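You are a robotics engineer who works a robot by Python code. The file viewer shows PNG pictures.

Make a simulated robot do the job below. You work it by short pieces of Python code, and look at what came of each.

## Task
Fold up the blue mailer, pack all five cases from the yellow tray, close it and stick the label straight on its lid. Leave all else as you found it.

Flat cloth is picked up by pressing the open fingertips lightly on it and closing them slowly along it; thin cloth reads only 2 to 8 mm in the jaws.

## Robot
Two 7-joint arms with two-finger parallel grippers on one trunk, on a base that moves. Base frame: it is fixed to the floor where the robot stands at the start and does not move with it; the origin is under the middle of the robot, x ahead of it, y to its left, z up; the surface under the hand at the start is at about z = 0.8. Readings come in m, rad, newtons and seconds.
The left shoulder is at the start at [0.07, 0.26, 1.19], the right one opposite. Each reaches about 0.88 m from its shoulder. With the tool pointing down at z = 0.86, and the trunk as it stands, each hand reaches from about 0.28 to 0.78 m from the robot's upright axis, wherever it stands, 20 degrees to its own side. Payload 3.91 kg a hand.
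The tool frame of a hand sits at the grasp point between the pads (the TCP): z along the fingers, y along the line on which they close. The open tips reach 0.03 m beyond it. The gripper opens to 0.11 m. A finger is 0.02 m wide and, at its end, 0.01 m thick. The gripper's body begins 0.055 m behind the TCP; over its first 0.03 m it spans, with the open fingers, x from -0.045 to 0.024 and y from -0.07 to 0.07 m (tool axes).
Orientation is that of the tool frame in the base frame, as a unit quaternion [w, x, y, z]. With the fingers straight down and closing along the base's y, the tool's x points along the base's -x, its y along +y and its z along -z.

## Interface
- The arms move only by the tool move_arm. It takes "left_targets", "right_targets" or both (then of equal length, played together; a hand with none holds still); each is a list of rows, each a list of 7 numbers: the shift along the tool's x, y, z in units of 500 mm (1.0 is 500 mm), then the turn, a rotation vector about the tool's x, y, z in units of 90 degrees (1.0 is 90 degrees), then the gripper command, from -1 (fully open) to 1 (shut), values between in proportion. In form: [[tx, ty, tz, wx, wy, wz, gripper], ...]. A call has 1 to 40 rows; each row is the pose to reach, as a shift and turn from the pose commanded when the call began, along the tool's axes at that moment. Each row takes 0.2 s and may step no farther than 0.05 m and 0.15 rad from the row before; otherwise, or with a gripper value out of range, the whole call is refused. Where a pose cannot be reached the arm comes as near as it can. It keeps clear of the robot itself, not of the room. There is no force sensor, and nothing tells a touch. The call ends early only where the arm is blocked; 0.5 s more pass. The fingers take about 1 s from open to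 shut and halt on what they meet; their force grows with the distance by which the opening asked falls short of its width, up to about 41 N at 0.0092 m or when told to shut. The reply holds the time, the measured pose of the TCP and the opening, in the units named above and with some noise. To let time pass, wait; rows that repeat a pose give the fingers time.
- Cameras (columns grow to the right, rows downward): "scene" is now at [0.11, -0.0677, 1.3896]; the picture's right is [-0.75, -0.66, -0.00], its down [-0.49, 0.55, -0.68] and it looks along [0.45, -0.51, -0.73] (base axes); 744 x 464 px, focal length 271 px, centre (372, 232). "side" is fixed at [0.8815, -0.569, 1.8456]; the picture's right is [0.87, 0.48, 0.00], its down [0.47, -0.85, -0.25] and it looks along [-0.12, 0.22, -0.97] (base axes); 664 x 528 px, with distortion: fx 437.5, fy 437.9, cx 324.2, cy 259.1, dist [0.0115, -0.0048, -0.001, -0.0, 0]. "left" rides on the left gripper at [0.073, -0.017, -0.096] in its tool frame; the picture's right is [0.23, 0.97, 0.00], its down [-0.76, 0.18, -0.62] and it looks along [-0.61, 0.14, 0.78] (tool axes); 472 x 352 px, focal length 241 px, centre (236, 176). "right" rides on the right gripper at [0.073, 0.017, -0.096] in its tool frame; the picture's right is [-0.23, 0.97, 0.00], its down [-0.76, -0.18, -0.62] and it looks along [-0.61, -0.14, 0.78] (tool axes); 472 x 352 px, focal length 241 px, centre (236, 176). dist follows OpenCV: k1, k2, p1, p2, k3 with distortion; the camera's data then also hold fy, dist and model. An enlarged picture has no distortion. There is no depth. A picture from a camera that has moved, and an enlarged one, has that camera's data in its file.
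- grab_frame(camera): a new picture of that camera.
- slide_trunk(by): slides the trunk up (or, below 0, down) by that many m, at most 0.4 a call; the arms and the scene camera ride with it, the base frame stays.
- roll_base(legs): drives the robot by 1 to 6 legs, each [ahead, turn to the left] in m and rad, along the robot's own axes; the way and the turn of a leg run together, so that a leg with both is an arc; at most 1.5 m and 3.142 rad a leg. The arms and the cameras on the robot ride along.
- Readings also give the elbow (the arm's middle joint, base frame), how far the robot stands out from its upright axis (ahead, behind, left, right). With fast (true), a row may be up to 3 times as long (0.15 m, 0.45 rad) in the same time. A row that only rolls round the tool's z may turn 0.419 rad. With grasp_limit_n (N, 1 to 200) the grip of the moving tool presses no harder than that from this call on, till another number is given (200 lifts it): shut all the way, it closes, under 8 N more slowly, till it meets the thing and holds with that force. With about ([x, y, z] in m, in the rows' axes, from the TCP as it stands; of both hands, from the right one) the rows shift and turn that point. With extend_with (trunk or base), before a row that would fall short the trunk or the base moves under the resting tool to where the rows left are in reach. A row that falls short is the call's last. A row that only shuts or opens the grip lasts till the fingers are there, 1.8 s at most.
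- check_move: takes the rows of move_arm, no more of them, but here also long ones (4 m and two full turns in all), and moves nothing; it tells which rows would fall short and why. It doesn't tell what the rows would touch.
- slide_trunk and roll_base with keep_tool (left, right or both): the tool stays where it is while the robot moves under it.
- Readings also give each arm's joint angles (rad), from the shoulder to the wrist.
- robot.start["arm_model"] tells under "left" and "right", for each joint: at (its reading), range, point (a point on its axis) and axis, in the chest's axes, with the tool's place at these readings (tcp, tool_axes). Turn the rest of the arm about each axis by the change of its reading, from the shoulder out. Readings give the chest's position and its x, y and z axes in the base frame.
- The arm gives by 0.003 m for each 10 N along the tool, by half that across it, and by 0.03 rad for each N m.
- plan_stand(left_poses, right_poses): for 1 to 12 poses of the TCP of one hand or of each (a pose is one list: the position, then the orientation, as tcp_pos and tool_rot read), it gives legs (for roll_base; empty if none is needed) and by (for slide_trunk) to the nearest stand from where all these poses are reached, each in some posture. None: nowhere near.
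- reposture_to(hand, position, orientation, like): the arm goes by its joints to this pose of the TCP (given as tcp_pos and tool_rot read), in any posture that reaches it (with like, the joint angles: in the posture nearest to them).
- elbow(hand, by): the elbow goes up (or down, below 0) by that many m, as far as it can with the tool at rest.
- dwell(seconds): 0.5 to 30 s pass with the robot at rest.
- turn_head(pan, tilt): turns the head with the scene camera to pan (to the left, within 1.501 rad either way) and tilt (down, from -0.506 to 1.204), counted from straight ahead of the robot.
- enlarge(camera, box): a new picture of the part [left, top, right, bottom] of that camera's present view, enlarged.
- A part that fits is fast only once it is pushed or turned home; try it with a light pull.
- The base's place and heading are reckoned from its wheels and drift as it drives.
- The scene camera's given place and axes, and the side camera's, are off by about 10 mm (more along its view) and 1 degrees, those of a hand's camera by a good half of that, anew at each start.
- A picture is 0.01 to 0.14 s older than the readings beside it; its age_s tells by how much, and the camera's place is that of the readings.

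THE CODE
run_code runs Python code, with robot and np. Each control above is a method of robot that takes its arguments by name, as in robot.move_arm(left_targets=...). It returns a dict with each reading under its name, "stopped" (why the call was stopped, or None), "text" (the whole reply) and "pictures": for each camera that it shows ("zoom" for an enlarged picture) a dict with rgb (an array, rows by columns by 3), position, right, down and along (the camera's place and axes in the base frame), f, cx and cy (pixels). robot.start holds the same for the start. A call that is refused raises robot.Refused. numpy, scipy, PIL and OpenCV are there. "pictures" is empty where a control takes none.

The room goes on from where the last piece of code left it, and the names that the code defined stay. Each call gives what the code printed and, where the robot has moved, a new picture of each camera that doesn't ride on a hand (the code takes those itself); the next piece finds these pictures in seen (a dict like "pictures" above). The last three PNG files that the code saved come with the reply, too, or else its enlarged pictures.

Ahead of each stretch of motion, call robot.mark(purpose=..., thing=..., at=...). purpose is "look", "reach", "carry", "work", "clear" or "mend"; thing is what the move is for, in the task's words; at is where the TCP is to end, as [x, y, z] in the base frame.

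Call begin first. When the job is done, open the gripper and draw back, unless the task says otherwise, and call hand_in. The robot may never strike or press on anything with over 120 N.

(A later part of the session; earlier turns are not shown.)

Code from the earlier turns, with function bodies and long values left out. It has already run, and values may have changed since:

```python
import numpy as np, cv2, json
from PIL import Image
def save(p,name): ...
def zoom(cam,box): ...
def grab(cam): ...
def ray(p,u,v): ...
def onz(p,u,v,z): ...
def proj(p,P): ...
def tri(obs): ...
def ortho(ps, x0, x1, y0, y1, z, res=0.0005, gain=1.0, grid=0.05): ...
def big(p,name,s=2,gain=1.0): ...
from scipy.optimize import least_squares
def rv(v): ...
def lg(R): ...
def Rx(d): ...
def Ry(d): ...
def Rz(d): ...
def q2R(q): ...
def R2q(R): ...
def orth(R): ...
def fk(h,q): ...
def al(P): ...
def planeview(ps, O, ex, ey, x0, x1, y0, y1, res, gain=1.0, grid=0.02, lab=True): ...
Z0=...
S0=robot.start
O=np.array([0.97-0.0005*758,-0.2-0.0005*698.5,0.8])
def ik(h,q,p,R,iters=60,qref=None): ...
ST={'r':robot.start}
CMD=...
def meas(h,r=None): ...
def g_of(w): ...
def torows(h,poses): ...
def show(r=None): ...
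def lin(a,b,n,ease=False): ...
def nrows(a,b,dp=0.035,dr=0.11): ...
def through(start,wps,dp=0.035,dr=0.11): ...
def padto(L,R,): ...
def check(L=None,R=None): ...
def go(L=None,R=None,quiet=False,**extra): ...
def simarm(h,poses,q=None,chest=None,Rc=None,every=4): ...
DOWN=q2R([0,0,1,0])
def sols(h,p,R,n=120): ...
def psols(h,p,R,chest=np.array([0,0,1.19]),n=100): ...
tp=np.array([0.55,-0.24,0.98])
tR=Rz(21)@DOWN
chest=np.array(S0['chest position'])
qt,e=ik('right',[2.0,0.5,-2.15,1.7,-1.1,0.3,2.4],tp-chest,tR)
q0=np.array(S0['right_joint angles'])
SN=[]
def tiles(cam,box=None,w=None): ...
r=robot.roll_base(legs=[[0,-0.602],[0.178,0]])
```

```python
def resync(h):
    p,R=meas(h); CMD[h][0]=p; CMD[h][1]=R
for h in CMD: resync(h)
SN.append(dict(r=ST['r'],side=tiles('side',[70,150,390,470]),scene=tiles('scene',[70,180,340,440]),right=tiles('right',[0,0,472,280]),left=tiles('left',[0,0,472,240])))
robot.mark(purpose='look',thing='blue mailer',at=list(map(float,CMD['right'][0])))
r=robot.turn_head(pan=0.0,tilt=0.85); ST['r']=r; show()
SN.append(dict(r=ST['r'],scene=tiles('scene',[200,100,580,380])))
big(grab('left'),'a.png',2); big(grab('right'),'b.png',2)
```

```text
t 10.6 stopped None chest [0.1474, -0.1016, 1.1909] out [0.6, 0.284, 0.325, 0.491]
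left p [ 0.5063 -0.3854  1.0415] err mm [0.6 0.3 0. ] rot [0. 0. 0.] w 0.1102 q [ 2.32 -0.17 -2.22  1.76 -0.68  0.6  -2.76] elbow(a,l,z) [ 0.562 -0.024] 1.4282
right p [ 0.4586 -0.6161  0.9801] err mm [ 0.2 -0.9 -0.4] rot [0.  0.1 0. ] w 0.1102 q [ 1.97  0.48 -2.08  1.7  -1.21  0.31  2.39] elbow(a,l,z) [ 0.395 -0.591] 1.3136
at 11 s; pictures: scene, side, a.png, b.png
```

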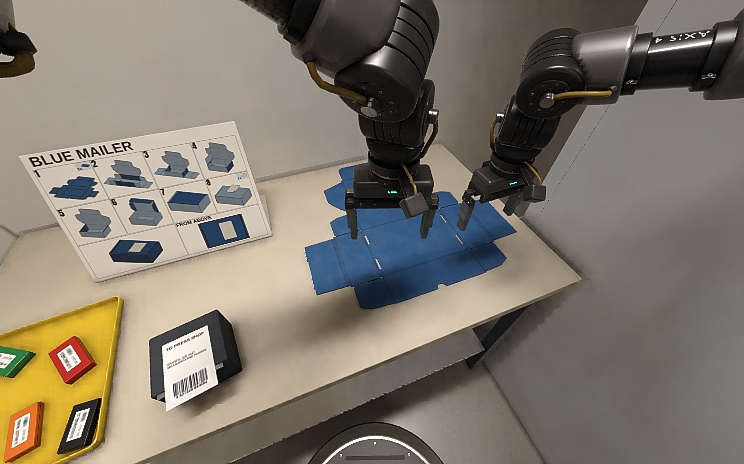

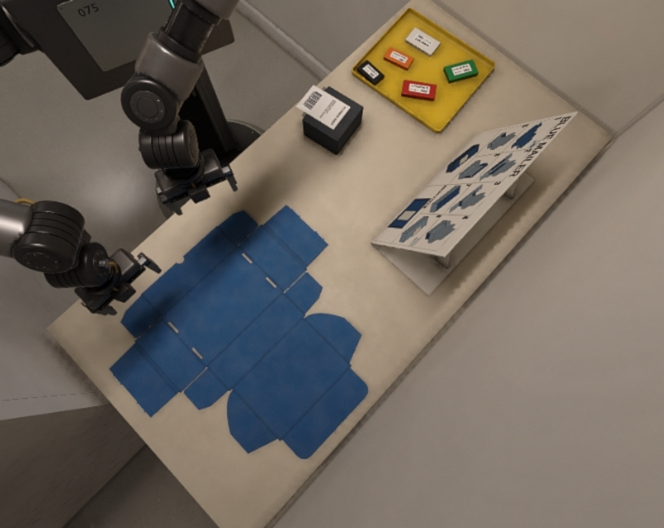

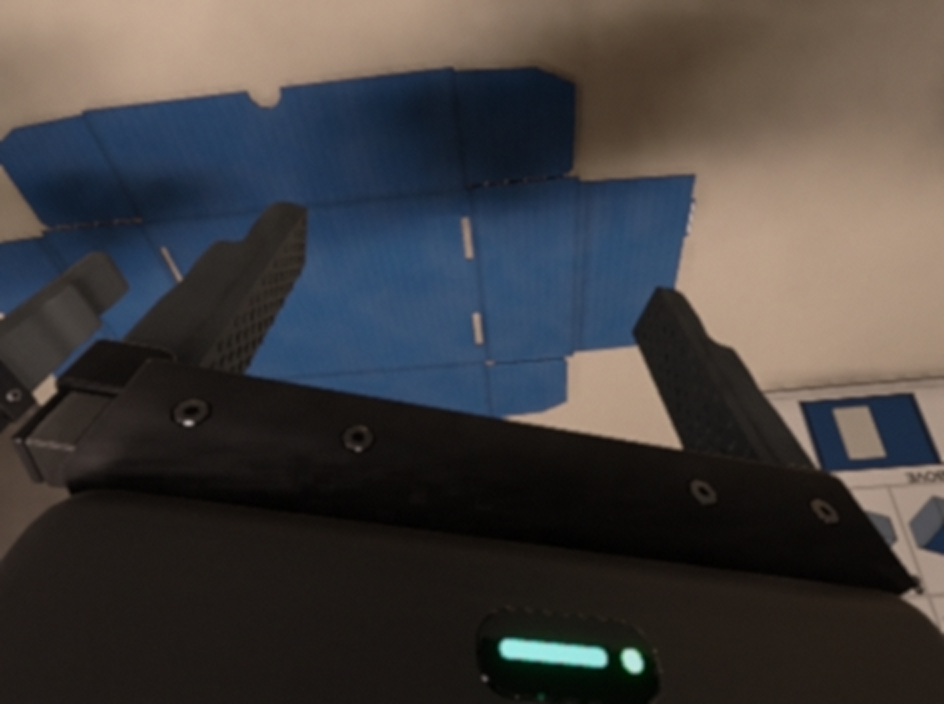

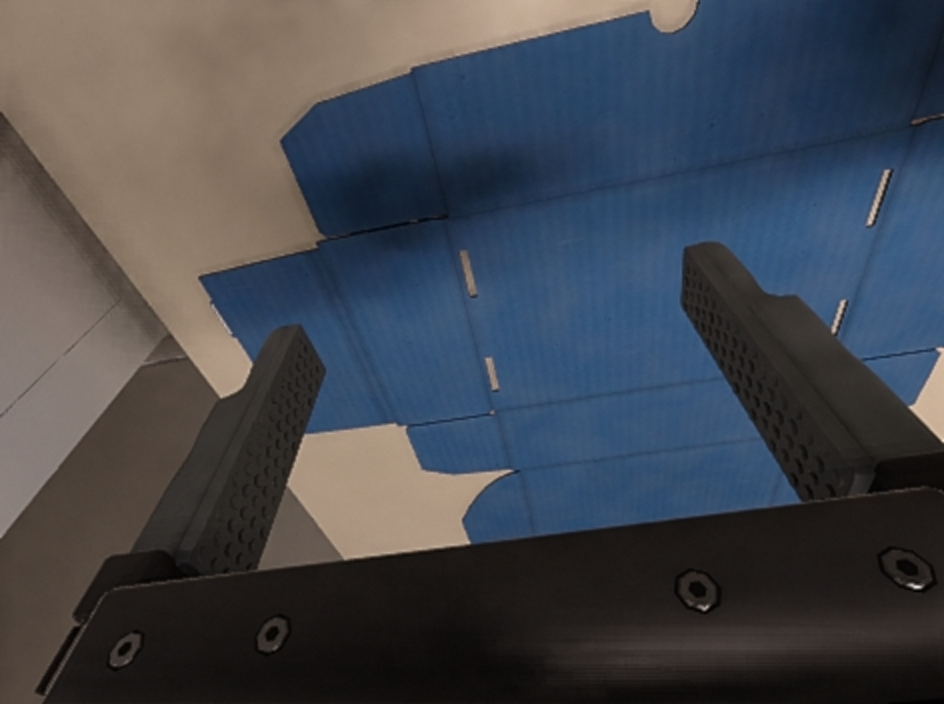

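```python
def tipc(h,r=None,xs=(-0.01,0.01)):
    r=r or ST['r']; p,R=meas(h,r); w=r[h+'_gripper_width']/2
    return np.array([p+R@[x,s*w,0.03] for s in(-1,1) for x in xs])
def zoomat(cam,P,w=None):
    g=grab(cam); u,v=proj(g,P)[0]; H,W=g['rgb'].shape[:2]; w=w or W/6; hh=w*H/W
    u=np.clip(u,w/2,W-w/2); v=np.clip(v,hh/2,H-hh/2)
    return zoom(cam,[u-w/2,v-hh/2,u+w/2,v+hh/2])
def crop(p,c,half,s,gain=1,pts=None,step=10):
    M=np.float32([[s,0,-(c[0]-half)*s],[0,s,-(c[1]-half)*s]])
    im=np.clip(255*(cv2.warpAffine(p['rgb'],M,(int(2*half*s),int(2*half*s)),flags=cv2.INTER_CUBIC)/255*gain)**0.7,0,255).astype(np.uint8).copy()
    if pts is not None:
        for q in pts: cv2.drawMarker(im,(int((q[0]-c[0]+half)*s),int((q[1]-c[1]+half)*s)),(255,0,0),0,7,1)
    return im
FT={}; ims=[]
for cam,h in(('left','left'),('right','right'),('scene','left'),('scene','right')):
    T=tipc(h); row=[]
    for k in(0,1):
        P=T[2*k:2*k+2]; z=zoomat(cam,P.mean(0)); c=np.round(proj(z,P.mean(0))[0]); half=100 if cam!='scene' else 50
        FT[cam,h,k]=(z,c,half,175/half); row.append(crop(z,c,half,175/half,1.5,proj(z,P)))
    ims.append(np.hstack(row))
Image.fromarray(np.vstack([np.hstack(ims[:2]),np.hstack(ims[2:])])).save('a.png')
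```

```text
at 11 s; pictures: a.png
```

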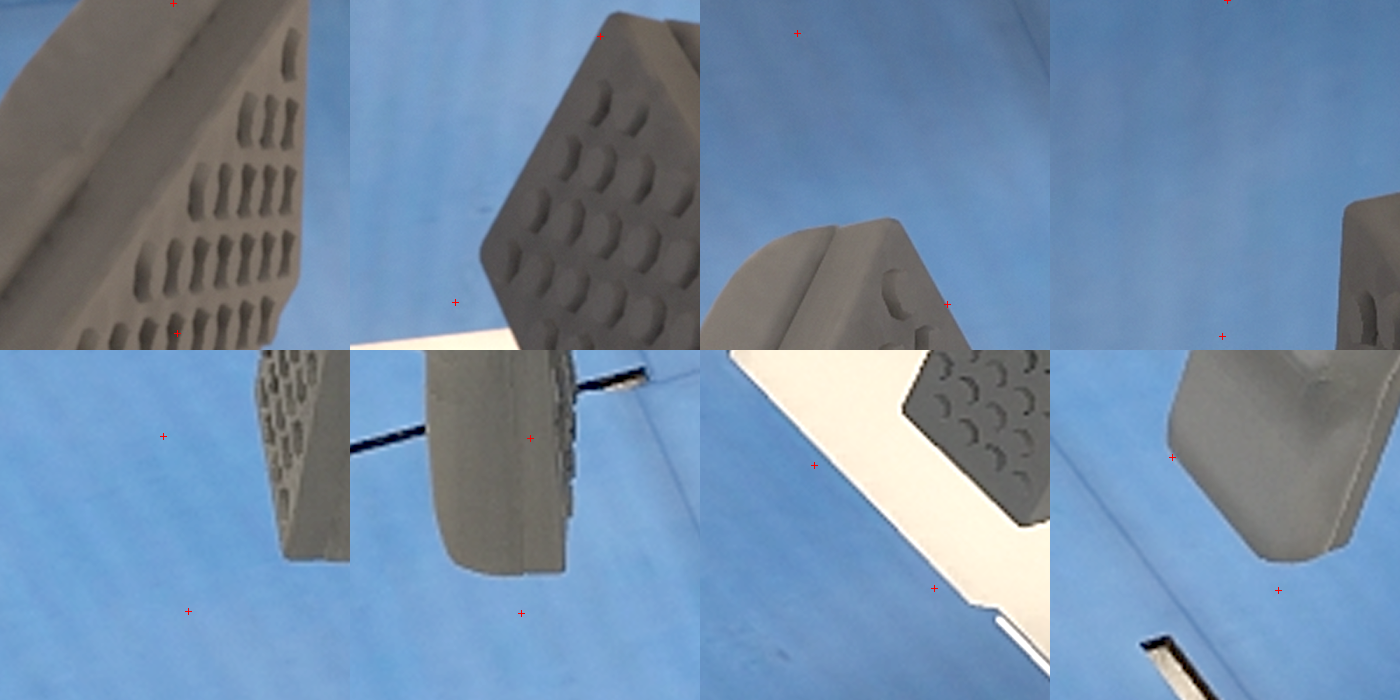

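```python
offs={('left','left',0):(65,-30),('left','left',1):(10,-20),('right','right',0):(70,105),('right','right',1):(75,105),('scene','left',0):(30,-15),('scene','left',1):(10,-12),('scene','right',0):(25,-16),('scene','right',1):(22,-12)}
ims=[]
for key,o in offs.items():
    z,c,half,s=FT[key]; half=125 if key[0]!='scene' else 50; s=175/half; c=c+o; FT[key]=(z,c,half,s)
    ims.append(crop(z,c,half,s,1.5))
Image.fromarray(np.vstack([np.hstack(ims[:4]),np.hstack(ims[4:])])).save('a.png')
```

```text
at 11 s; pictures: a.png
```

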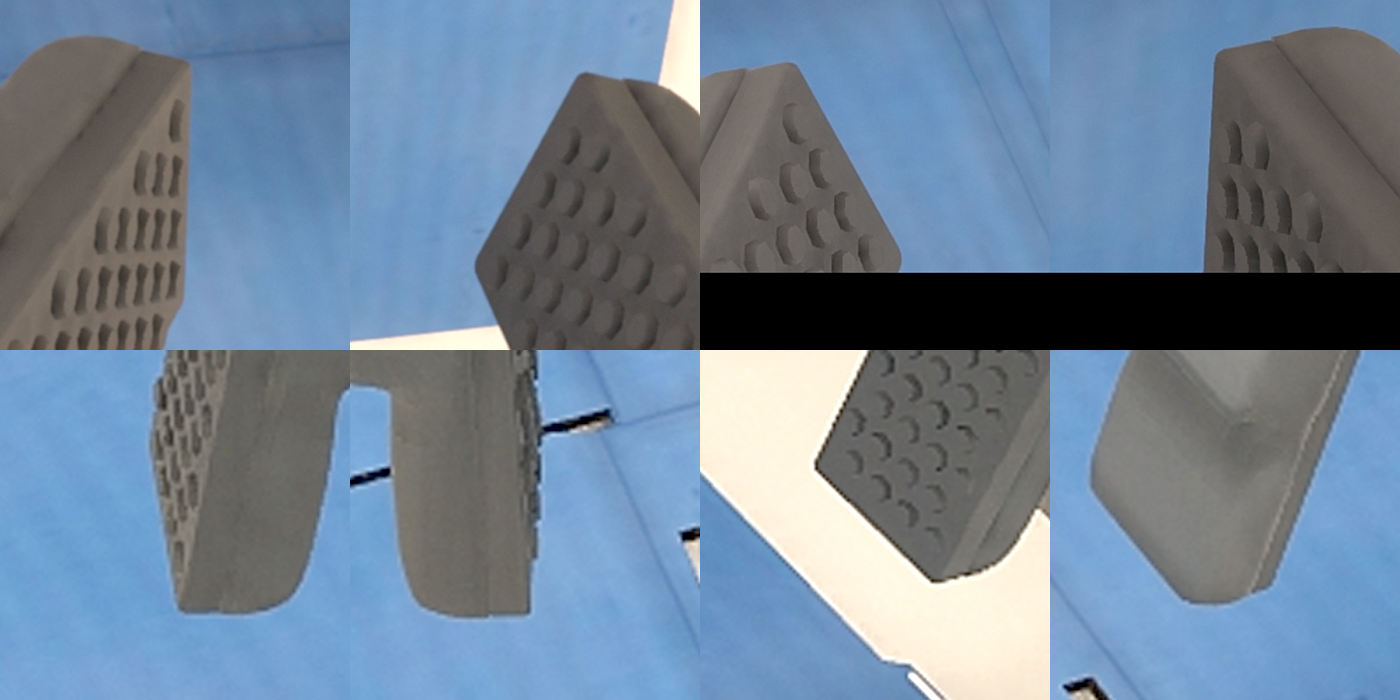

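```python
TH=0.003
def mm(a): return np.array(a,float)/1000
PAN={}
def addp(name,parent,poly,hp=None,hd=None): PAN[name]=dict(parent=parent,poly=mm(poly),hp=None if hp is None else np.r_[mm(hp),0],hd=None if hd is None else np.array(hd,float))
addp('base',None,[(-81.3,-125.2),(81.3,-125.2),(81.3,125.2),(-81.3,125.2)])
addp('F','base',[(-158.7,-122.8),(-81.3,-122.8),(-81.3,122.8),(-158.7,122.8)],(-81.3,0),(0,1,0))
addp('B','base',[(81.3,-122.8),(159.2,-122.8),(159.2,122.8),(81.3,122.8)],(81.3,0),(0,-1,0))
addp('lid','B',[(159.2,-114.6),(318.2,-114.6),(318.2,114.6),(159.2,114.6)],(159.2,0),(0,-1,0))
addp('tuck','lid',[(318.2,-109.5),(368,-109.5),(376.5,-107.8),(383.6,-103),(388.3,-96),(390,-87.5),(390,87.5),(388.3,96),(383.6,103),(376.5,107.8),(368,109.5),(318.2,109.5)],(318.2,0),(0,-1,0))
for s,n in((1,'L'),(-1,'R')):
    def pl(pts): 
        pts=[(x,s*y) for x,y in pts]; return pts if s>0 else pts[::-1]
    addp('eB'+n,'B',pl([(84.7,122.2),(157,122.2),(153.5,174.5),(141.3,199.2),(88.5,199.2),(84.7,195.4)]),(0,s*122.2),(s,0,0))
    addp('eF'+n,'F',pl([(-157,122.2),(-84.7,122.2),(-84.7,195.4),(-88.5,199.2),(-141.3,199.2),(-153.5,174.5)]),(0,s*122.2),(s,0,0))
    addp('w'+n,'lid',pl([(162.5,113.8),(312,113.8),(287.7,182.7),(229.5,182.7),(209,171.5),(192.5,160),(179,148),(170,137),(164.3,125.5)]),(0,s*113.8),(s,0,0))
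    addp('o'+n,'base',pl([(-82.6,125.2),(82.6,125.2),(82.6,203.3),(-82.6,203.3)]),(0,s*125.2),(s,0,0))
    addp('s'+n,'o'+n,pl([(-78.5,203.3),(78.5,203.3),(78.5,209.9),(-78.5,209.9)]),(0,s*203.3),(s,0,0))
    addp('i'+n,'s'+n,pl([(-78.5,209.9),(78.5,209.9),(75.7,285.7),(-75.7,285.7)]),(0,s*209.9),(s,0,0))
SC=[1.0]
def boxT(st):
    # st: x,y,z(mid surface),yaw(deg), hinge angles in deg; returns panel -> (R,t)
    T={}
    for n,pn in PAN.items():
        if pn['parent'] is None: T[n]=(Rz(st['yaw'])@Ry(st.get('pitch',0))@Rx(st.get('roll',0)),np.array([st['x'],st['y'],st['z']]))
        else:
            R,t=T[pn['parent']]; Rl=rv(pn['hd']*np.radians(st.get(n,0))); hp=pn['hp']*SC[0]
            T[n]=(R@Rl,t+R@(hp-Rl@hp))
    return T
def bp(T,n,xy,z=0.0):
    xy=np.atleast_2d(xy)*SC[0]; P=np.c_[xy,np.broadcast_to(z,len(xy))]; return P@T[n][0].T+T[n][1]
# free outline segments (panel, a, b), inside on the left of a->b
SEG=[]
def seg(n,idx):
    P=PAN[n]['poly']
    for i in idx: SEG.append((n,P[i],P[(i+1)%len(P)]))
SEG+= [('F',mm((-158.7,122.8)),mm((-158.7,14))),('F',mm((-158.7,-14)),mm((-158.7,-122.8)))]
seg('tuck',[0,5,10])
for s,n in((1,'L'),(-1,'R')):
    def sg(pn,a,b):
        a=mm((a[0],s*a[1])); b=mm((b[0],s*b[1])); SEG.append((pn,a,b) if s>0 else (pn,b,a))
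    sg('eB'+n,(155.5,146),(153.5,174.5)); sg('eB'+n,(153.5,174.5),(141.3,199.2)); sg('eB'+n,(141.3,199.2),(88.5,199.2))
    sg('eF'+n,(-88.5,199.2),(-141.3,199.2)); sg('eF'+n,(-141.3,199.2),(-153.5,174.5)); sg('eF'+n,(-153.5,174.5),(-157,123))
    sg('w'+n,(312,115),(287.7,182.7)); sg('w'+n,(287.7,182.7),(229.5,182.7)); sg('w'+n,(229.5,182.7),(209,171.5)); sg('w'+n,(209,171.5),(192.5,160))
    sg('i'+n,(78.3,214),(75.7,285.7)); sg('i'+n,(75.7,285.7),(60,285.7)); sg('i'+n,(26,285.7),(-26,285.7)); sg('i'+n,(-60,285.7),(-75.7,285.7)); sg('i'+n,(-75.7,285.7),(-78.3,214))
CAL={c:np.zeros(6) for c in('side','scene','left','right')}; DRIFT=np.zeros(3)
def fix(p,cam,ep=1,cal=None,drift=None):
    c=(cal or CAL)[cam]; d=DRIFT if drift is None else drift
    R=orth(np.array([p['right'],p['down'],p['along']]).T); o=np.array(p['position'])+R@c[:3]; R=R@rv(c[3:])
    if ep==0 or cam=='side':
        D=rv([0,0,d[2]]); o=D@o+[d[0],d[1],0]; R=D@R
    q=dict(p); q.update(position=o,right=R[:,0],down=R[:,1],along=R[:,2]); return q
from scipy.ndimage import map_coordinates, gaussian_filter1d
def edges(tl,cam,ep,st,rng_m,segs=None,step=0.008,needtable=True):
    T=boxT(st); out=[]; fx=[fix(p,cam,ep) for p in tl]
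    for n,a,b in (segs or SEG):
        L=np.linalg.norm(b-a); d=(b-a)/L; no=np.array([d[1],-d[0]])
        side=np.sign((fx[0]['position']-bp(T,n,a)[0])@T[n][0][:,2])*TH/2
        for s in np.linspace(0.003,L-0.003,max(2,int(L/step))):
            x=a+d*s; P=bp(T,n,np.array([x,x+d*0.002,x+no*0.002]),side); best=None
            for k,p in enumerate(fx):
                if (P[0]-p['position'])@p['along']<0.02: continue
                uv=proj(p,P); H,W=p['rgb'].shape[:2]; m=min(uv[0,0],uv[0,1],W-uv[0,0],H-uv[0,1])
                if m>4 and (best is None or m>best[0]): best=(m,k,uv)
            if best is None: continue
            m,k,uv=best; tg=uv[1]-uv[0]; sc=np.linalg.norm(tg)/0.002; tg/=np.linalg.norm(tg); nr=np.array([tg[1],-tg[0]])
            if nr@(uv[2]-uv[0])<0: nr=-nr
            Rg=max(5,rng_m*sc); ext=max(6,0.005*sc); ts=np.arange(-Rg-ext,Rg+ext,0.5); Q=uv[0]+ts[:,None]*nr
            im=tl[k]['rgb']; col=np.mean([np.stack([map_coordinates(im[...,c],[Q[:,1]+j*tg[1],Q[:,0]+j*tg[0]],order=1,output=float,cval=np.nan) for c in range(3)],1) for j in(-1.5,0,1.5)],0)
            bl=np.nan_to_num(col[:,2]-col[:,0],nan=0); g=-gaussian_filter1d(bl,1.5,order=1); e=int(ext*2); cand=[]
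            for i in range(e,len(ts)-e):
                if g[i]>=g[i-1] and g[i]>g[i+1] and g[i]>1.5:
                    ins=col[i-8]; o=col[i+e-1]
                    if np.isnan(ins).any() or np.isnan(o).any(): continue
                    if ins[2]>1.5*ins[0] and ins[2]>35 and (not needtable or (o[0]>1.12*o[2] and o[0]>75)) and bl[i-2]>0.25*bl[i-8]: cand.append(i)
            if not cand: continue
            i=min(cand,key=lambda i:abs(ts[i])); dd=0.5*(g[i-1]-g[i+1])/(g[i-1]-2*g[i]+g[i+1])
            out.append((k,n,x,side,uv[0]+(ts[i]+0.5*dd)*nr,nr,sc))
    return out
BOX=dict(x=O[0],y=O[1],z=0.8015,yaw=-15.6)
VIEWS=[('side',0,Z0['side']),('scene',0,Z0['scene']),('right',0,Z0['right']),('scene',0,SN[0]['scene']),('right',0,SN[0]['right']),('scene',1,SN[1]['scene']),('right',1,SN[1]['right']),('left',1,SN[1]['left']),('scene',1,SN[2]['scene'])]
FOBS=[]
for key,xs,px in [(('left','left',0),.01,(191,61)),(('left','left',0),-.01,(183,303)),(('left','left',1),.01,(231,71)),(('left','left',1),-.01,(124,266)),(('right','right',0),.01,(95,61)),(('right','right',0),-.01,(203,265)),(('right','right',1),.01,(166,51)),(('scene','left',0),.01,(179,262)),(('scene','left',0),-.01,(149,85)),(('scene','left',1),.01,(179,264)),(('scene','right',0),-.01,(114,116)),(('scene','right',0),.01,(236,233)),(('scene','right',1),.01,(222,237))]:
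    z,c,half,s=FT[key]; p,R=meas(key[1]); FOBS.append((key[0],z,p,R,xs,2*key[2]-1,c-half+np.array(px)/s))
CAMS=list(CAL); FP=np.array([0.0,0.0006,0.0]); ZOBS=[]
def unpack(x):
    cal={c:x[6*i:6*i+6] for i,c in enumerate(CAMS)}; return cal,x[24:27],dict(x=x[27],y=x[28],z=x[29],yaw=x[30]),x[31],x[32:35]
def calib(rngs,useedges=True):
    global DRIFT,FP
    x=np.r_[np.concatenate([CAL[c] for c in CAMS]),DRIFT,[BOX0[k] for k in('x','y','z','yaw')],SC[0],FP,np.zeros(6*len(VIEWS))]
    for rg in rngs:
        E=[]
        for cam,ep,tl in VIEWS:
            e=edges(tl,cam,ep,BOX0,rg) if useedges else []; g={}
            for o in e: g.setdefault(o[0],[]).append(o)
            E.append({k:(np.array([np.r_[o[2],o[3]] for o in v]),np.array([o[4] for o in v]),np.array([o[5] for o in v]),np.array([o[6] for o in v])) for k,v in g.items()})
        def res(x,rep=False):
            cal,dr,st,sc,fp=unpack(x); out=[]; R0=Rz(st['yaw']); t0=np.array([st['x'],st['y'],st['z']])
            for j,((cam,ep,tl),e) in enumerate(zip(VIEWS,E)):
                rr=[]; jit=x[35+6*j:41+6*j]; c2=dict(cal); c2[cam]=cal[cam]+jit
                for k,(X,uv,nr,s) in e.items():
                    rr.append(((proj(fix(tl[k],cam,ep,c2,dr),(X*[sc,sc,1])@R0.T+t0)-uv)*nr).sum(1)/s)
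                rr=np.concatenate(rr) if rr else np.zeros(0); out.append(rr/max(0.0006,rg/6)); out.append(jit/np.r_[[0.0004]*3,[0.001]*3])
                if rep: print(cam,ep,len(rr),'med mm',np.round(np.median(np.abs(rr))*1e3,2) if len(rr) else '',np.round(jit*1e3,1))
            for cam,z,p,R,xs,sg_,uv in FOBS:
                P=p+R@[xs+np.sign(xs)*fp[0],sg_*(0.055+fp[1]),0.03+fp[2]]; q=fix(z,cam,1,cal,dr); d=np.linalg.norm(P-q['position'])/q['f']
                rr=(proj(q,P)[0]-uv)*d; out.append(rr/0.0004)
                if rep: print('finger',cam,np.round(rr*1e3,1),end='; ')
            for c in CAMS: out.append(cal[c]/(np.r_[[0.005]*3,[0.01]*3] if c in('left','right') else np.r_[0.01,0.01,0.02,[0.017]*3]))
            out+=[dr/[0.005,0.005,0.01],(fp-[0,0.0006,0])/0.0005,[(sc-1)/0.02],[(st['z']-z)/s for z,s in ZOBS]]
            return np.concatenate(out)
        x=least_squares(res,x,loss='soft_l1',x_scale='jac',max_nfev=25).x
        cal,DRIFT,st,SC[0],FP=unpack(x); CAL.update(cal)
        if useedges: BOX0.update(st)
    res(x,True); print('\n',CAL,DRIFT,BOX0,SC,FP)
BOX0=dict(BOX)
calib([0.02],False)
calib([0.02,0.012,0.006,0.003])
```

```text
side 0 0 med mm  [-0. -0. -0. -0. -0.  0.]
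scene 0 0 med mm  [-0.  0.  0.  0. -0.  0.]
right 0 0 med mm  [-0. -0. -0.  0.  0. -0.]
scene 0 0 med mm  [-0.  0.  0. -0. -0. -0.]
right 0 0 med mm  [-0. -0.  0.  0. -0.  0.]
scene 1 0 med mm  [-0. -0. -0. -0.  0. -0.]
right 1 0 med mm  [ 0. -0.  0. -0. -0. -0.]
left 1 0 med mm  [-0. -0. -0. -0. -0. -0.]
scene 1 0 med mm  [-0. -0. -0. -0.  0.  0.]
finger left [-0.1  0. ]; finger left [0. 0.]; finger left [ 0.1 -0.1]; finger left [-0.  0.]; finger right [-0.1  0.1]; finger right [ 0.1 -0.2]; finger right [0. 0.]; finger scene [-0.1 -0. ]; finger scene [-0.1  0.3]; finger scene [ 0.1 -0.1]; finger scene [-0.1 -0.2]; finger scene [0.1 0.2]; finger scene [ 0.1 -0.1]; 
 {'side': array([0., 0., 0., 0., 0., 0.]), 'scene': array([-0.0083,  0.0071,  0.0118,  0.0065,  0.0065,  0.0073]), 'left': array([-0.0039,  0.0038, -0.0105, -0.0009, -0.0002, -0.0084]), 'right': array([-0.0056, -0.0096, -0.0014,  0.0046, -0.0017, -0.0002])} [ 0. -0. -0.] {'x': np.float64(0.591), 'y': np.float64(-0.54925), 'z': 0.8015, 'yaw': -15.6} [np.float64(1.0000000000000002)] [-0.0002  0.001   0.    ]
side 0 203 med mm 0.1 [ 0. -0. -0. -0. -0. -0.]
scene 0 173 med mm 0.09 [0.2 0.1 0.1 0.  0.2 0.4]
right 0 49 med mm 0.09 [0.2 0.  0.1 0.2 0.5 0.4]
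scene 0 173 med mm 0.08 [ 0.2 -0.   0.  -0.1  0.3  0.2]
right 0 51 med mm 0.1 [ 0.1  0.2 -0.  -0.   0.4  0.5]
scene 1 132 med mm 0.09 [ 0.3 -0.  -0.1 -0.3  0.2  0.1]
right 1 74 med mm 0.14 [ 0.1  0.1  0.6 -0.8 -0.4 -1.4]
left 1 82 med mm 0.1 [ 0.  -0.1 -0.3  0.1  0.1  0.2]
scene 1 150 med mm 0.11 [ 0.  -0.1  0.   0.1  0.6  0.4]
finger left [-0.   0.3]; finger left [0.1 0.2]; finger left [-0.1 -0.2]; finger left [-0.1 -0.2]; finger right [-0.7  0.1]; finger right [-0.5 -0.3]; finger right [ 0.4 -0.2]; finger scene [-0.7  0.2]; finger scene [-0.7  0.7]; finger scene [-0.4  0.6]; finger scene [-0.  -0.4]; finger scene [ 0.1 -0.2]; finger scene [ 0.4 -0.3]; 
 {'side': array([ 0.0035, -0.0014, -0.0046, -0.0009, -0.0026, -0.0017]), 'scene': array([-0.0072,  0.0081,  0.0139,  0.0099,  0.0057,  0.0115]), 'left': array([-0.0044,  0.0039, -0.0099,  0.0004,  0.0026, -0.0049]), 'right': array([-0.0063, -0.0115,  0.0004, -0.0092,  0.0044,  0.0022])} [ 0.0014  0.0001 -0.0021] {'x': np.float64(0.5922866485063448), 'y': np.float64(-0.5507093131369791), 'z': np.float64(0.8017829797236631), 'yaw': np.float64(-15.72385402786797)} [np.float64(1.0019238473453118)] [-0.0003  0.0006  0.    ]
at 11 s; pictures: none, as the robot has not moved
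```

```python
p,R=meas('left'); tl=[fix(t,'scene') for t in tiles('scene',[320,20,460,260],124)]
a=planeview(tl,p+R[:,0]*0.01,-R[:,2],R[:,1],-0.04,0.25,-0.1,0.1,0.0003,2.5,0.01)
Image.fromarray(a).save('a.png')
big(zoom('side',[0,150,260,330]),'b.png',2,1.8)
big(zoom('scene',[420,20,620,240]),'c.png',2,1.6)
```

```text
at 11 s; pictures: a.png, b.png, c.png
```

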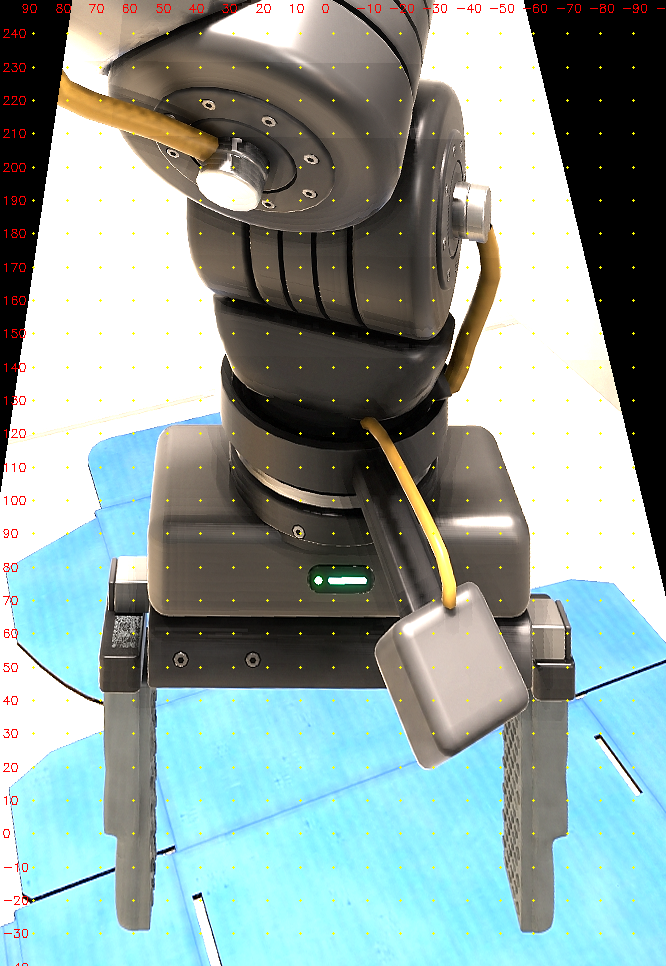

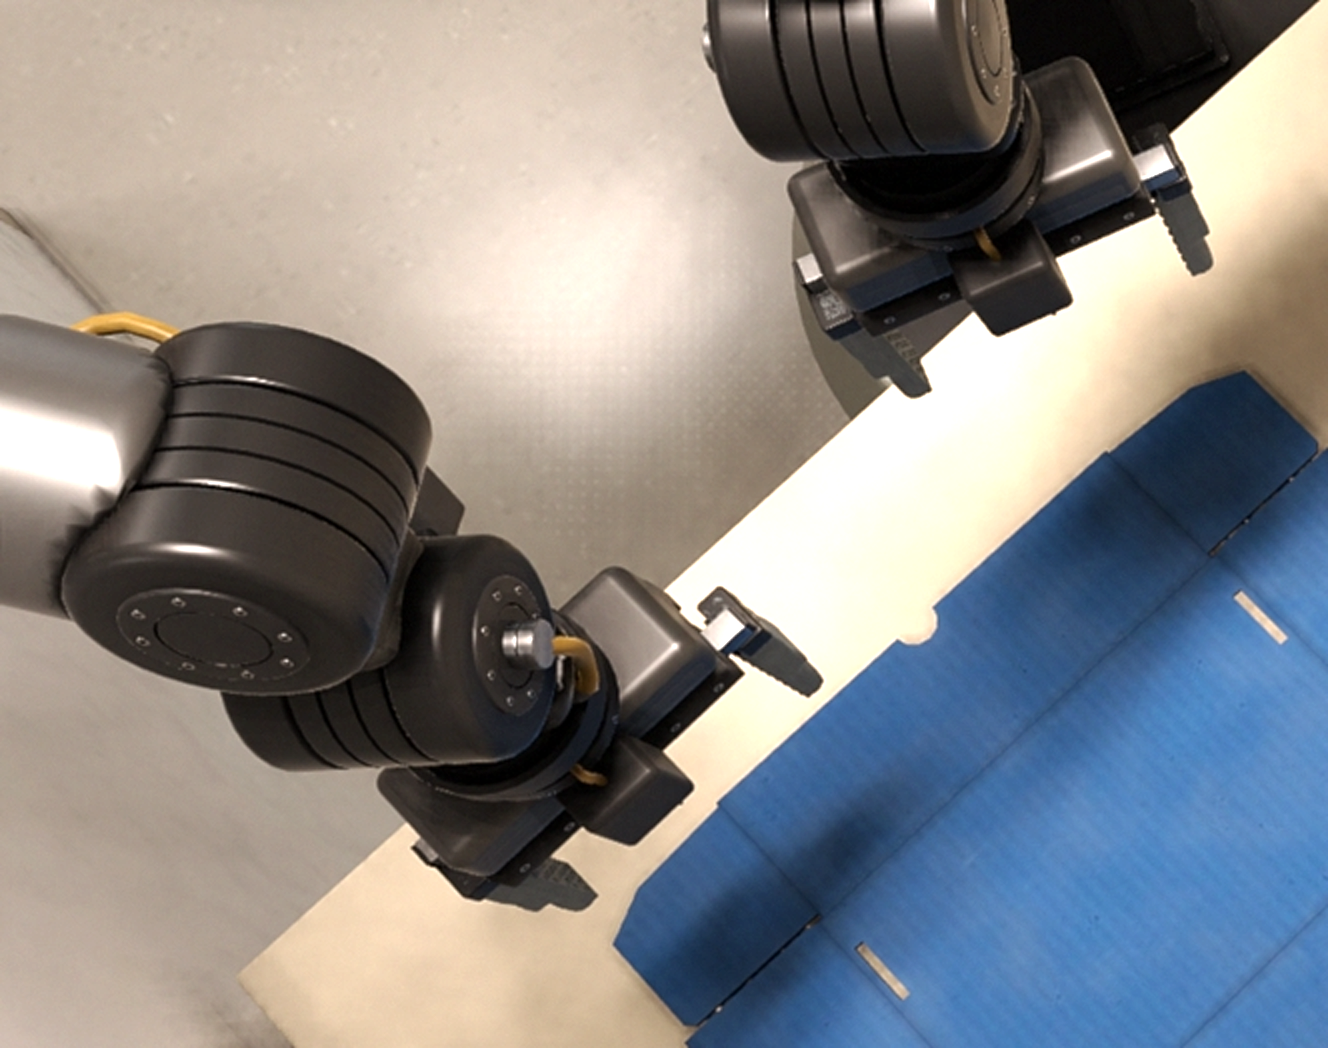

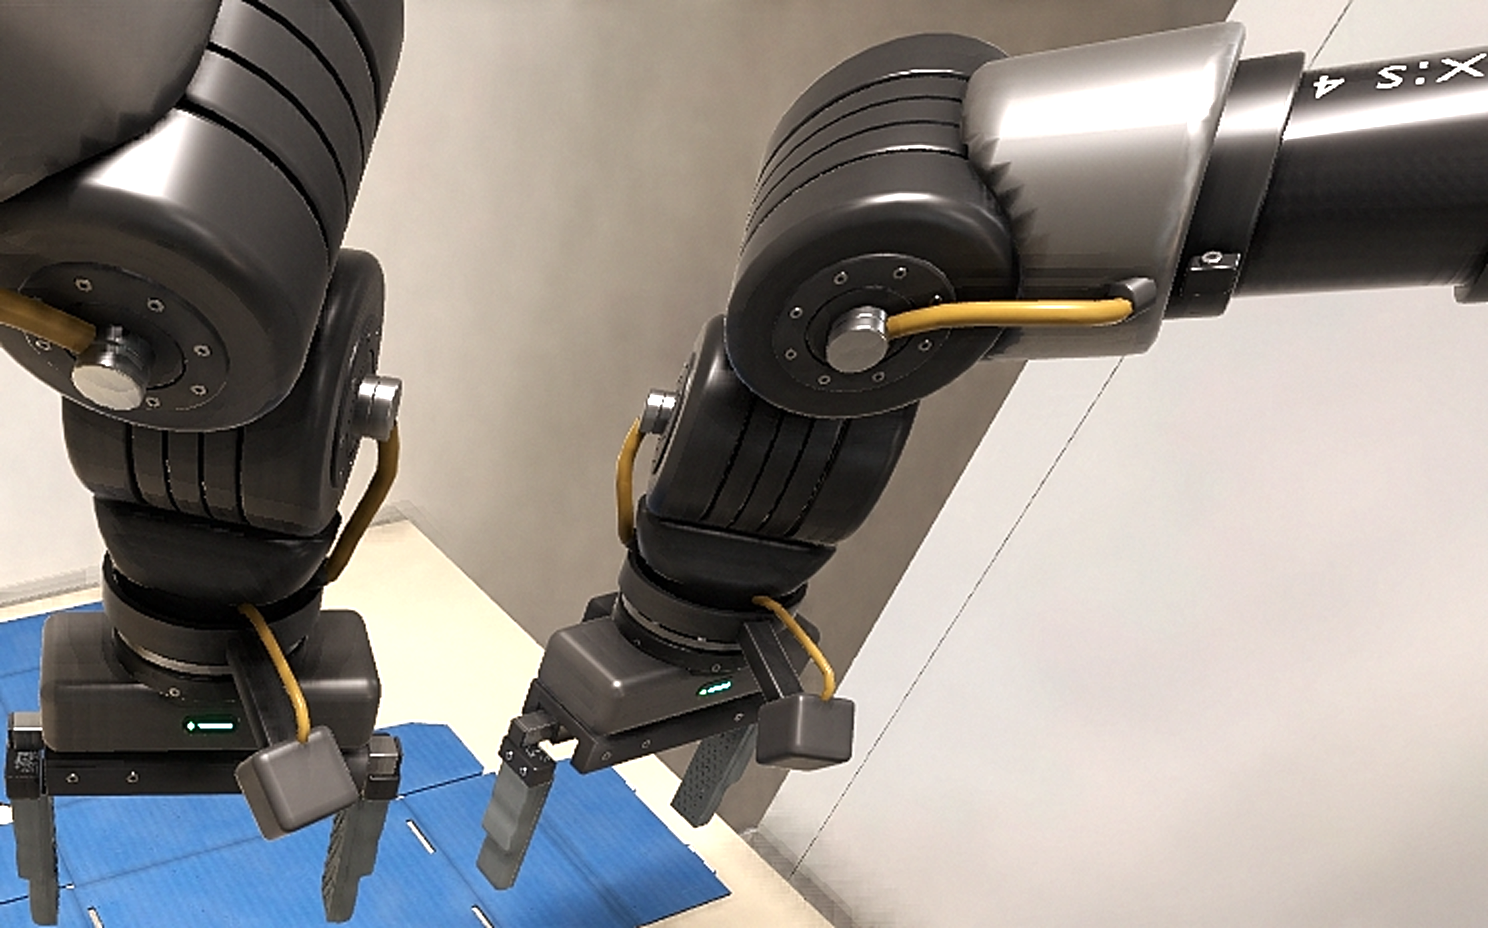

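```python
from scipy.spatial import cKDTree
def boxpts(lo,hi,d=0.005):
    ax=[np.linspace(l,h,max(2,int(np.ceil((h-l)/d))+1)) for l,h in zip(lo,hi)]
    G=np.stack(np.meshgrid(*ax,indexing='ij'),-1).reshape(-1,3)
    return G[(np.isclose(G,lo)|np.isclose(G,hi)).any(1)]
def cyl(r,z0,z1): return np.array([[r*np.cos(a),r*np.sin(a),z] for z in np.arange(z0,z1,0.008) for a in np.linspace(0,2*np.pi,30)])
def sph(c,r):
    i=np.arange(300)+.5; ph=np.arccos(1-2*i/300); th=np.pi*(1+5**.5)*i
    return np.array(c)+r*np.c_[np.cos(th)*np.sin(ph),np.sin(th)*np.sin(ph),np.cos(ph)]
FING=np.vstack([boxpts([-.01,0,0],[.01,.01,.03],0.0025),boxpts([-.01,0,-.045],[.01,.0145,0],0.003),boxpts([-.014,0,-.07],[.014,.016,-.045])])
BODY=np.vstack([boxpts([-.024,-.057,-.075],[.024,.057,-.055]),boxpts([-.045,-.057,-.105],[.024,.057,-.06]),cyl(.035,-.155,-.105),sph([0,0,-.19],.055)])
def campts(h):
    s=1 if h=='right' else -1
    return np.vstack([boxpts([.058,s*.019-.02,-.128],[.102,s*.019+.02,-.085]),boxpts([.03,s*.012-.01,-.135],[.07,s*.012+.01,-.11])])
CP={h:campts(h) for h in CMD}
def handparts(h,pose,w=None):
    p,R,g=pose; w=(1-g)*0.055 if w is None else w
    parts={'f+':FING+[0,w/2,0],'f-':FING*[1,-1,1]-[0,w/2,0],'body':BODY,'cam':CP[h]}
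    return {k:v@R.T+p for k,v in parts.items()}
def polydist(poly,Q):
    a=poly; b=np.roll(poly,-1,0); d=b-a; t=np.clip(((Q[:,None]-a)*d).sum(2)/(d*d).sum(1),0,1)
    dist=np.linalg.norm(Q[:,None]-a-t[...,None]*d,axis=2).min(1)
    cr=d[:,0]*(Q[:,None,1]-a[:,1])-d[:,1]*(Q[:,None,0]-a[:,0]); ins=(cr>=0).all(1)|(cr<=0).all(1)
    return np.where(ins,-dist,dist)
def clear_box(h,pose,st,lim=0.012,w=None):
    T=boxT(st); out={}
    for k,P in handparts(h,pose,w).items():
        for n,pn in PAN.items():
            L=(P-T[n][1])@T[n][0]; m=np.abs(L[:,2])<lim+TH
            if not m.any(): continue
            d2=polydist(pn['poly']*SC[0],L[m,:2]); dz=np.abs(L[m,2])-TH/2
            d=np.where(d2<0,dz,np.hypot(d2,np.maximum(dz,0))).min()
            if d<lim: out[k+':'+n]=round(d*1e3,1)
        zt=P[:,2].min()-ZT
        if zt<lim: out[k+':table']=round(zt*1e3,1)
    return {k:float(v) for k,v in out.items()}
def chestT():
    r=ST['r']; return np.array(r['chest position']),orth(np.array(r['chest axes']).T)
def armpts(h,q):
    c,Rc=chestT(); pts=fk(h,q)[2]@Rc.T+c
    return np.vstack([sph(pts[4],0.065),sph(pts[3],0.08)]+[sph(pts[4]+(pts[3]-pts[4])*s,0.05) for s in(.25,.5,.75)]),pts
def simboth(L=None,R=None,sts=None,every=3,q0=None,lim=0.012):
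    n=max(len(L or []),len(R or [])); c,Rc=chestT()
    q=dict(q0) if q0 else {h:np.array(ST['r'][h+'_joint angles']) for h in CMD}
    for i in range(n):
        ps={'left':L[min(i,len(L)-1)] if L else CMD['left'],'right':R[min(i,len(R)-1)] if R else CMD['right']}; A={}; s=''; bad=False
        for h in ps:
            q[h],e=ik(h,q[h],Rc.T@(ps[h][0]-c),Rc.T@ps[h][1]); bad|=e>1e-3
        if not(i%every==0 or i==n-1 or bad): continue
        for h in ps:
            ap,pts=armpts(h,q[h]); A[h]=np.vstack(list(handparts(h,ps[h]).values())+[ap])
            if (L if h=='left' else R): s+=' %s q%s lmin %.2f'%(h[0],np.round(q[h],1),al(A[h])[:,1].min())
            if sts is not None and (L if h=='left' else R): s+=' '+str(clear_box(h,ps[h],sts[min(i,len(sts)-1)],lim))
        print(i,'IK!' if bad else '','hh %.3f'%cKDTree(A['left']).query(A['right'])[0].min(),s)
    return q
BOX=dict(BOX0); ZT=BOX['z']-TH/2
def B2W(P,st=None):
    st=st or BOX; return np.array([st['x'],st['y'],ZT])+np.array(P,float)@Rz(st['yaw']).T
def W2B(P,st=None):
    st=st or BOX; return (np.array(P,float)-np.array([st['x'],st['y'],ZT]))@Rz(st['yaw'])
def pose(P,Rb,w,pt=(0,0,0),st=None):
    # tool point pt goes to box point P ; Rb tool orientation in box frame
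    st=st or BOX; R=Rz(st['yaw'])@Rb; return [B2W(P,st)-R@np.array(pt,float),R,g_of(w)]
TIP=(0,0,0.03)
c,Rc=chestT(); t=c+Rc@[0.495,-0.03,0]; BT=dict(BOX,x=t[0],y=t[1],yaw=-30.0); print(BT,al(t))
r1=pose([0,-0.053,0.03],DOWN,0.11,TIP); r2=pose([0,-0.053,0.003-0.003],DOWN,0.11,TIP); r3=pose([0,-0.053,0.0],DOWN,0.11,TIP,BT)
PR1=lin(CMD['right'],r1,11,True)+lin(r1,r2,4,True)
l1=pose([-0.15,0.14,0.12],Rz(90)@DOWN,0.11,TIP,BT)
PL1=lin(CMD['left'],l1,15,True)
q=simboth(PL1,PR1)
PR2=lin(r2,r3,10,True); q=simboth([l1],PR2,q0=q)
check(PL1,PR1+PR2);
```

```text
{'x': np.float64(0.5352125755131455), 'y': np.float64(-0.41067345863595894), 'z': np.float64(0.8017829797236631), 'yaw': -30.0} [ 0.621  -0.2636]
0  hh 0.099  l q[ 2.3 -0.2 -2.2  1.8 -0.7  0.6 -2.7] lmin -0.31 r q[ 2.   0.5 -2.1  1.7 -1.2  0.3  2.4] lmin -0.66
3  hh 0.122  l q[ 2.3 -0.1 -2.2  1.9 -0.7  0.5 -2.3] lmin -0.28 r q[ 1.9  0.4 -2.1  1.5 -1.2  0.3  2.4] lmin -0.64
6  hh 0.162  l q[ 2.2 -0.  -2.1  2.1 -0.8  0.3 -1.9] lmin -0.25 r q[ 1.8  0.3 -2.1  1.3 -1.1  0.3  2.3] lmin -0.61
9  hh 0.198  l q[ 2.2  0.  -2.1  2.2 -0.8  0.2 -1.4] lmin -0.24 r q[ 1.7  0.2 -2.2  1.1 -1.1  0.4  2.3] lmin -0.57
12  hh 0.207  l q[ 2.2  0.  -2.2  2.4 -0.8  0.1 -1. ] lmin -0.21 r q[ 1.7  0.1 -2.2  1.  -1.1  0.4  2.2] lmin -0.56
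14  hh 0.212  l q[ 2.1  0.  -2.2  2.4 -0.8  0.  -0.9] lmin -0.20 r q[ 1.6  0.1 -2.2  1.  -1.   0.4  2.2] lmin -0.56
0  hh 0.205  l q[ 2.1  0.  -2.2  2.4 -0.8  0.  -0.9] lmin -0.20 r q[ 1.6  0.1 -2.2  1.1 -1.   0.3  2.3] lmin -0.56
3  hh 0.165  l q[ 2.1  0.  -2.2  2.4 -0.8  0.  -0.9] lmin -0.20 r q[ 1.6  0.2 -2.1  1.3 -1.1  0.2  2.5] lmin -0.58
6  hh 0.116  l q[ 2.1  0.  -2.2  2.4 -0.8  0.  -0.9] lmin -0.20 r q[ 1.6  0.2 -2.   1.5 -1.1  0.1  2.8] lmin -0.58
9  hh 0.080  l q[ 2.1  0.  -2.2  2.4 -0.8  0.  -0.9] lmin -0.20 r q[ 1.6  0.2 -2.   1.6 -1.2  0.   3. ] lmin -0.57
every row is in reach
at 11 s; pictures: scene, side
```

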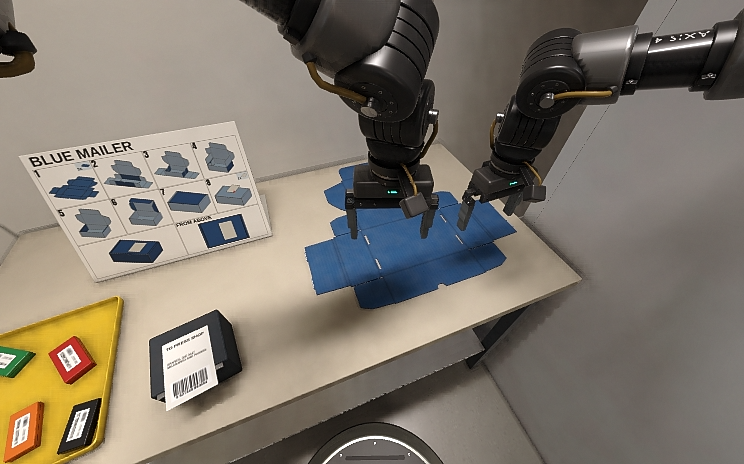

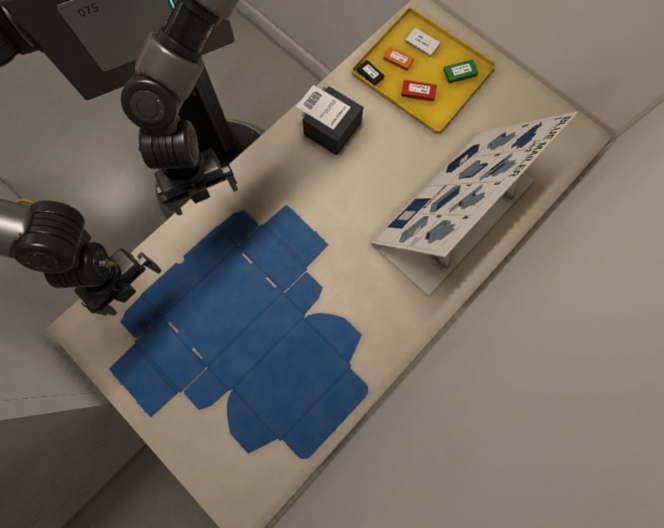

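```python
t=c+Rc@[0.50,-0.03,0]; BT=dict(BOX,x=t[0],y=t[1],yaw=-27.0)
RH=Rz(10)@DOWN
r1=pose([0,-0.052,0.025],RH,0.11,TIP); r2=pose([0,-0.052,0.0],RH,0.11,TIP)
PR1=lin(CMD['right'],r1,11,True)+lin(r1,r2,4,True)
l1=pose([-0.13,0.13,0.09],Rz(90)@DOWN,0.11,TIP,BT)
PL1=lin(CMD['left'],l1,15,True)
robot.mark(purpose='reach',thing='blue mailer',at=list(map(float,r2[0])))
go(PL1,PR1)
print('tip height above table mm',(meas('right')[0][2]-0.03-ZT)*1e3)
big(grab('right'),'a.png',2,1.3)
```

```text
t 14.2 stopped None chest [0.1459, -0.1037, 1.1905] out [0.692, 0.284, 0.331, 0.36]
left p [ 0.4833 -0.2372  0.9209] err mm [0.8 1.5 0.6] rot [-0.1 -0.1 -0.2] w 0.1102 q [ 2.05  0.02 -2.2   2.3  -0.81 -0.   -0.88] elbow(a,l,z) [0.644 0.019] 1.3476
right p [ 0.5795 -0.6005  0.833 ] err mm [1.3 0.3 2.7] rot [-0.  -0.1  0.2] w 0.1101 q [ 1.62  0.11 -2.2   1.02 -1.05  0.35  2.05] elbow(a,l,z) [ 0.494 -0.476] 1.1924
tip height above table mm 2.717020276336801
at 14 s; pictures: scene, side, a.png
```

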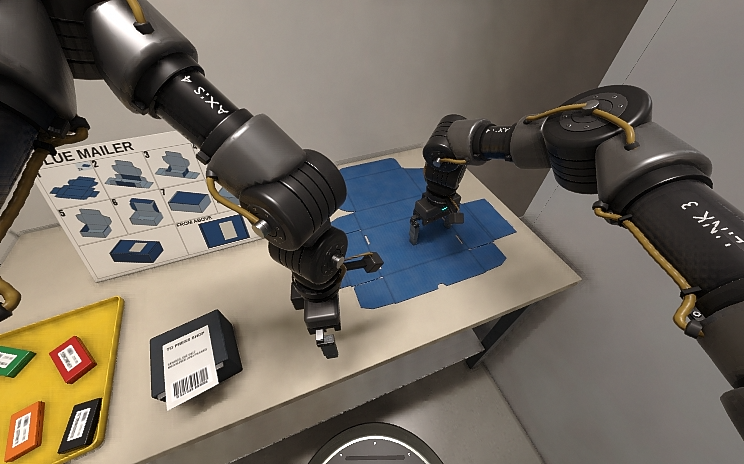

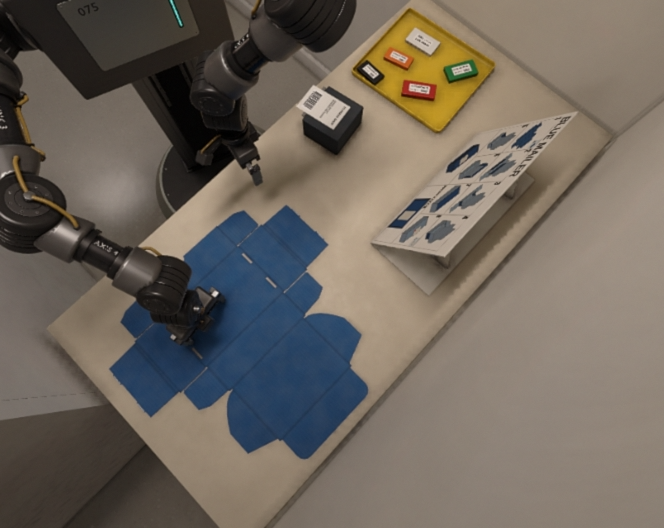

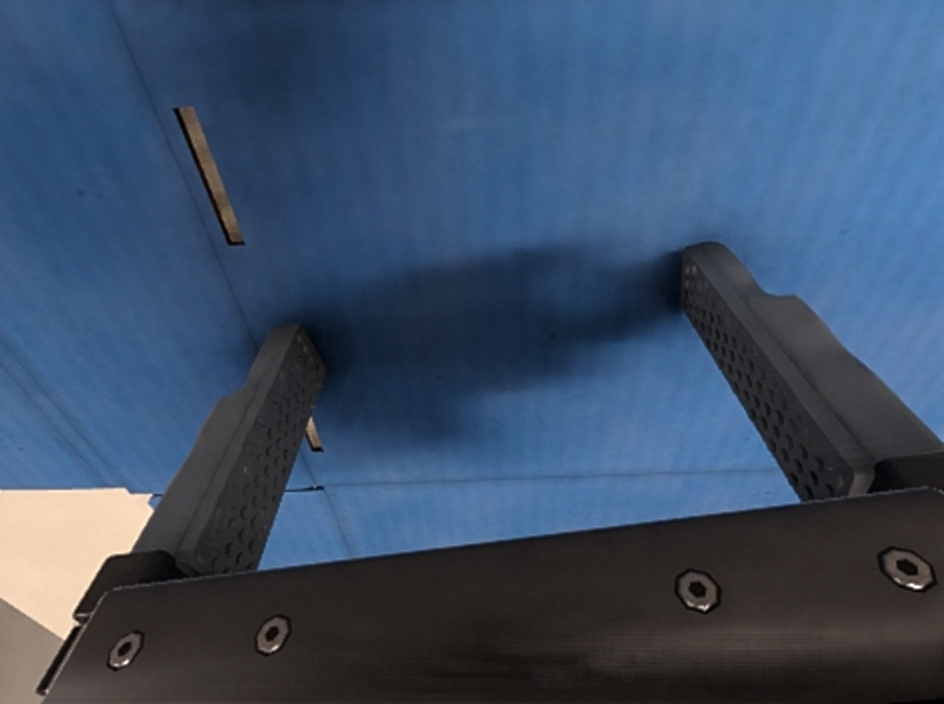

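```python
def trim(h,gain=0.6,mask=(1,1,1)):
    p,R=meas(h); CMD[h][0]=CMD[h][0]+gain*(p-CMD[h][0])*np.array(mask)
trim('left'); trim('right',0.6,(1,1,0))
r3=pose([0,-0.052,0.0],RH,0.11,TIP,BT)
robot.mark(purpose='carry',thing='blue mailer',at=list(map(float,r3[0])))
go(R=lin(CMD['right'],r3,10,True))
def boxrect(cam,st,m=15):
    g=fix(grab(cam),cam); T=boxT(st); P=np.vstack([bp(T,n,PAN[n]['poly']) for n in PAN]); uv=proj(g,P)
    return list(np.r_[uv.min(0)-m,uv.max(0)+m].astype(int))
def snap(st=None,cams=('side','scene')):
    st=st or BOX
    return {c:(tiles(c,boxrect(c,st)) if c in('side','scene') else tiles(c,[0,0,472,280])) for c in cams}
def fitbox(S,st,free,rngs=(0.01,0.005,0.002),segs=None,prior=None,quiet=False,needtable=True):
    st=dict(st); st0=dict(st)
    for rg in rngs:
        E=[(fix(S[c][o[0]],c),)+o[1:] for c in S for o in edges(S[c],c,1,st,rg,segs,needtable=needtable)]
        def res(x):
            s=dict(st,**dict(zip(free,x))); T=boxT(s)
            return np.r_[[((proj(p,bp(T,n,X,sd))[0]-uv)@nr)/sc/max(0.0005,rg/6) for p,n,X,sd,uv,nr,sc in E],[(s[k]-st0.get(k,0))/(0.05 if k in 'xyz' else 30) for k in free]]
        x=least_squares(res,[st.get(k,0) for k in free],loss='soft_l1',x_scale='jac',max_nfev=15).x; st.update({k:float(v) for k,v in zip(free,x)})
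    if not quiet:
        rr=np.abs(res(x))[:len(E)]*max(0.0005,rg/6); cnt={}
        for e in E: cnt[e[1]]=cnt.get(e[1],0)+1
        print('n',cnt,'med mm %.2f'%(np.median(rr)*1e3),{k:round(st[k],4) for k in free})
    return st
S=snap(BT); BOX=fitbox(S,BT,['x','y','yaw'],(0.02,0.01,0.004,0.002)); print(BT)
```

```text
t 16.5 stopped None chest [0.146, -0.1039, 1.1904] out [0.555, 0.284, 0.331, 0.36]
left p [ 0.4833 -0.2374  0.9211] err mm [0.3 0.4 0.4] rot [-0.1  0.1 -0.3] w 0.1102 q [ 2.05  0.02 -2.2   2.3  -0.81 -0.   -0.88] elbow(a,l,z) [0.641 0.019] 1.3475
right p [ 0.5165 -0.4611  0.8332] err mm [ 0.8 -1.2  2.9] rot [-0.1 -0.5  0.1] w 0.1102 q [ 1.59  0.16 -1.96  1.61 -1.18  0.    2.7 ] elbow(a,l,z) [ 0.486 -0.493] 1.1885
n {'tuck': 4, 'iL': 1, 'iR': 14} med mm 1.28 {'x': 0.5656, 'y': -0.4296, 'yaw': -28.6596}
{'x': np.float64(0.539304055208211), 'y': np.float64(-0.41354744430329826), 'z': np.float64(0.8017829797236631), 'yaw': -27.0}
at 17 s; pictures: scene, side, 204_zoom.png, 205_zoom.png, 206_zoom.png
```

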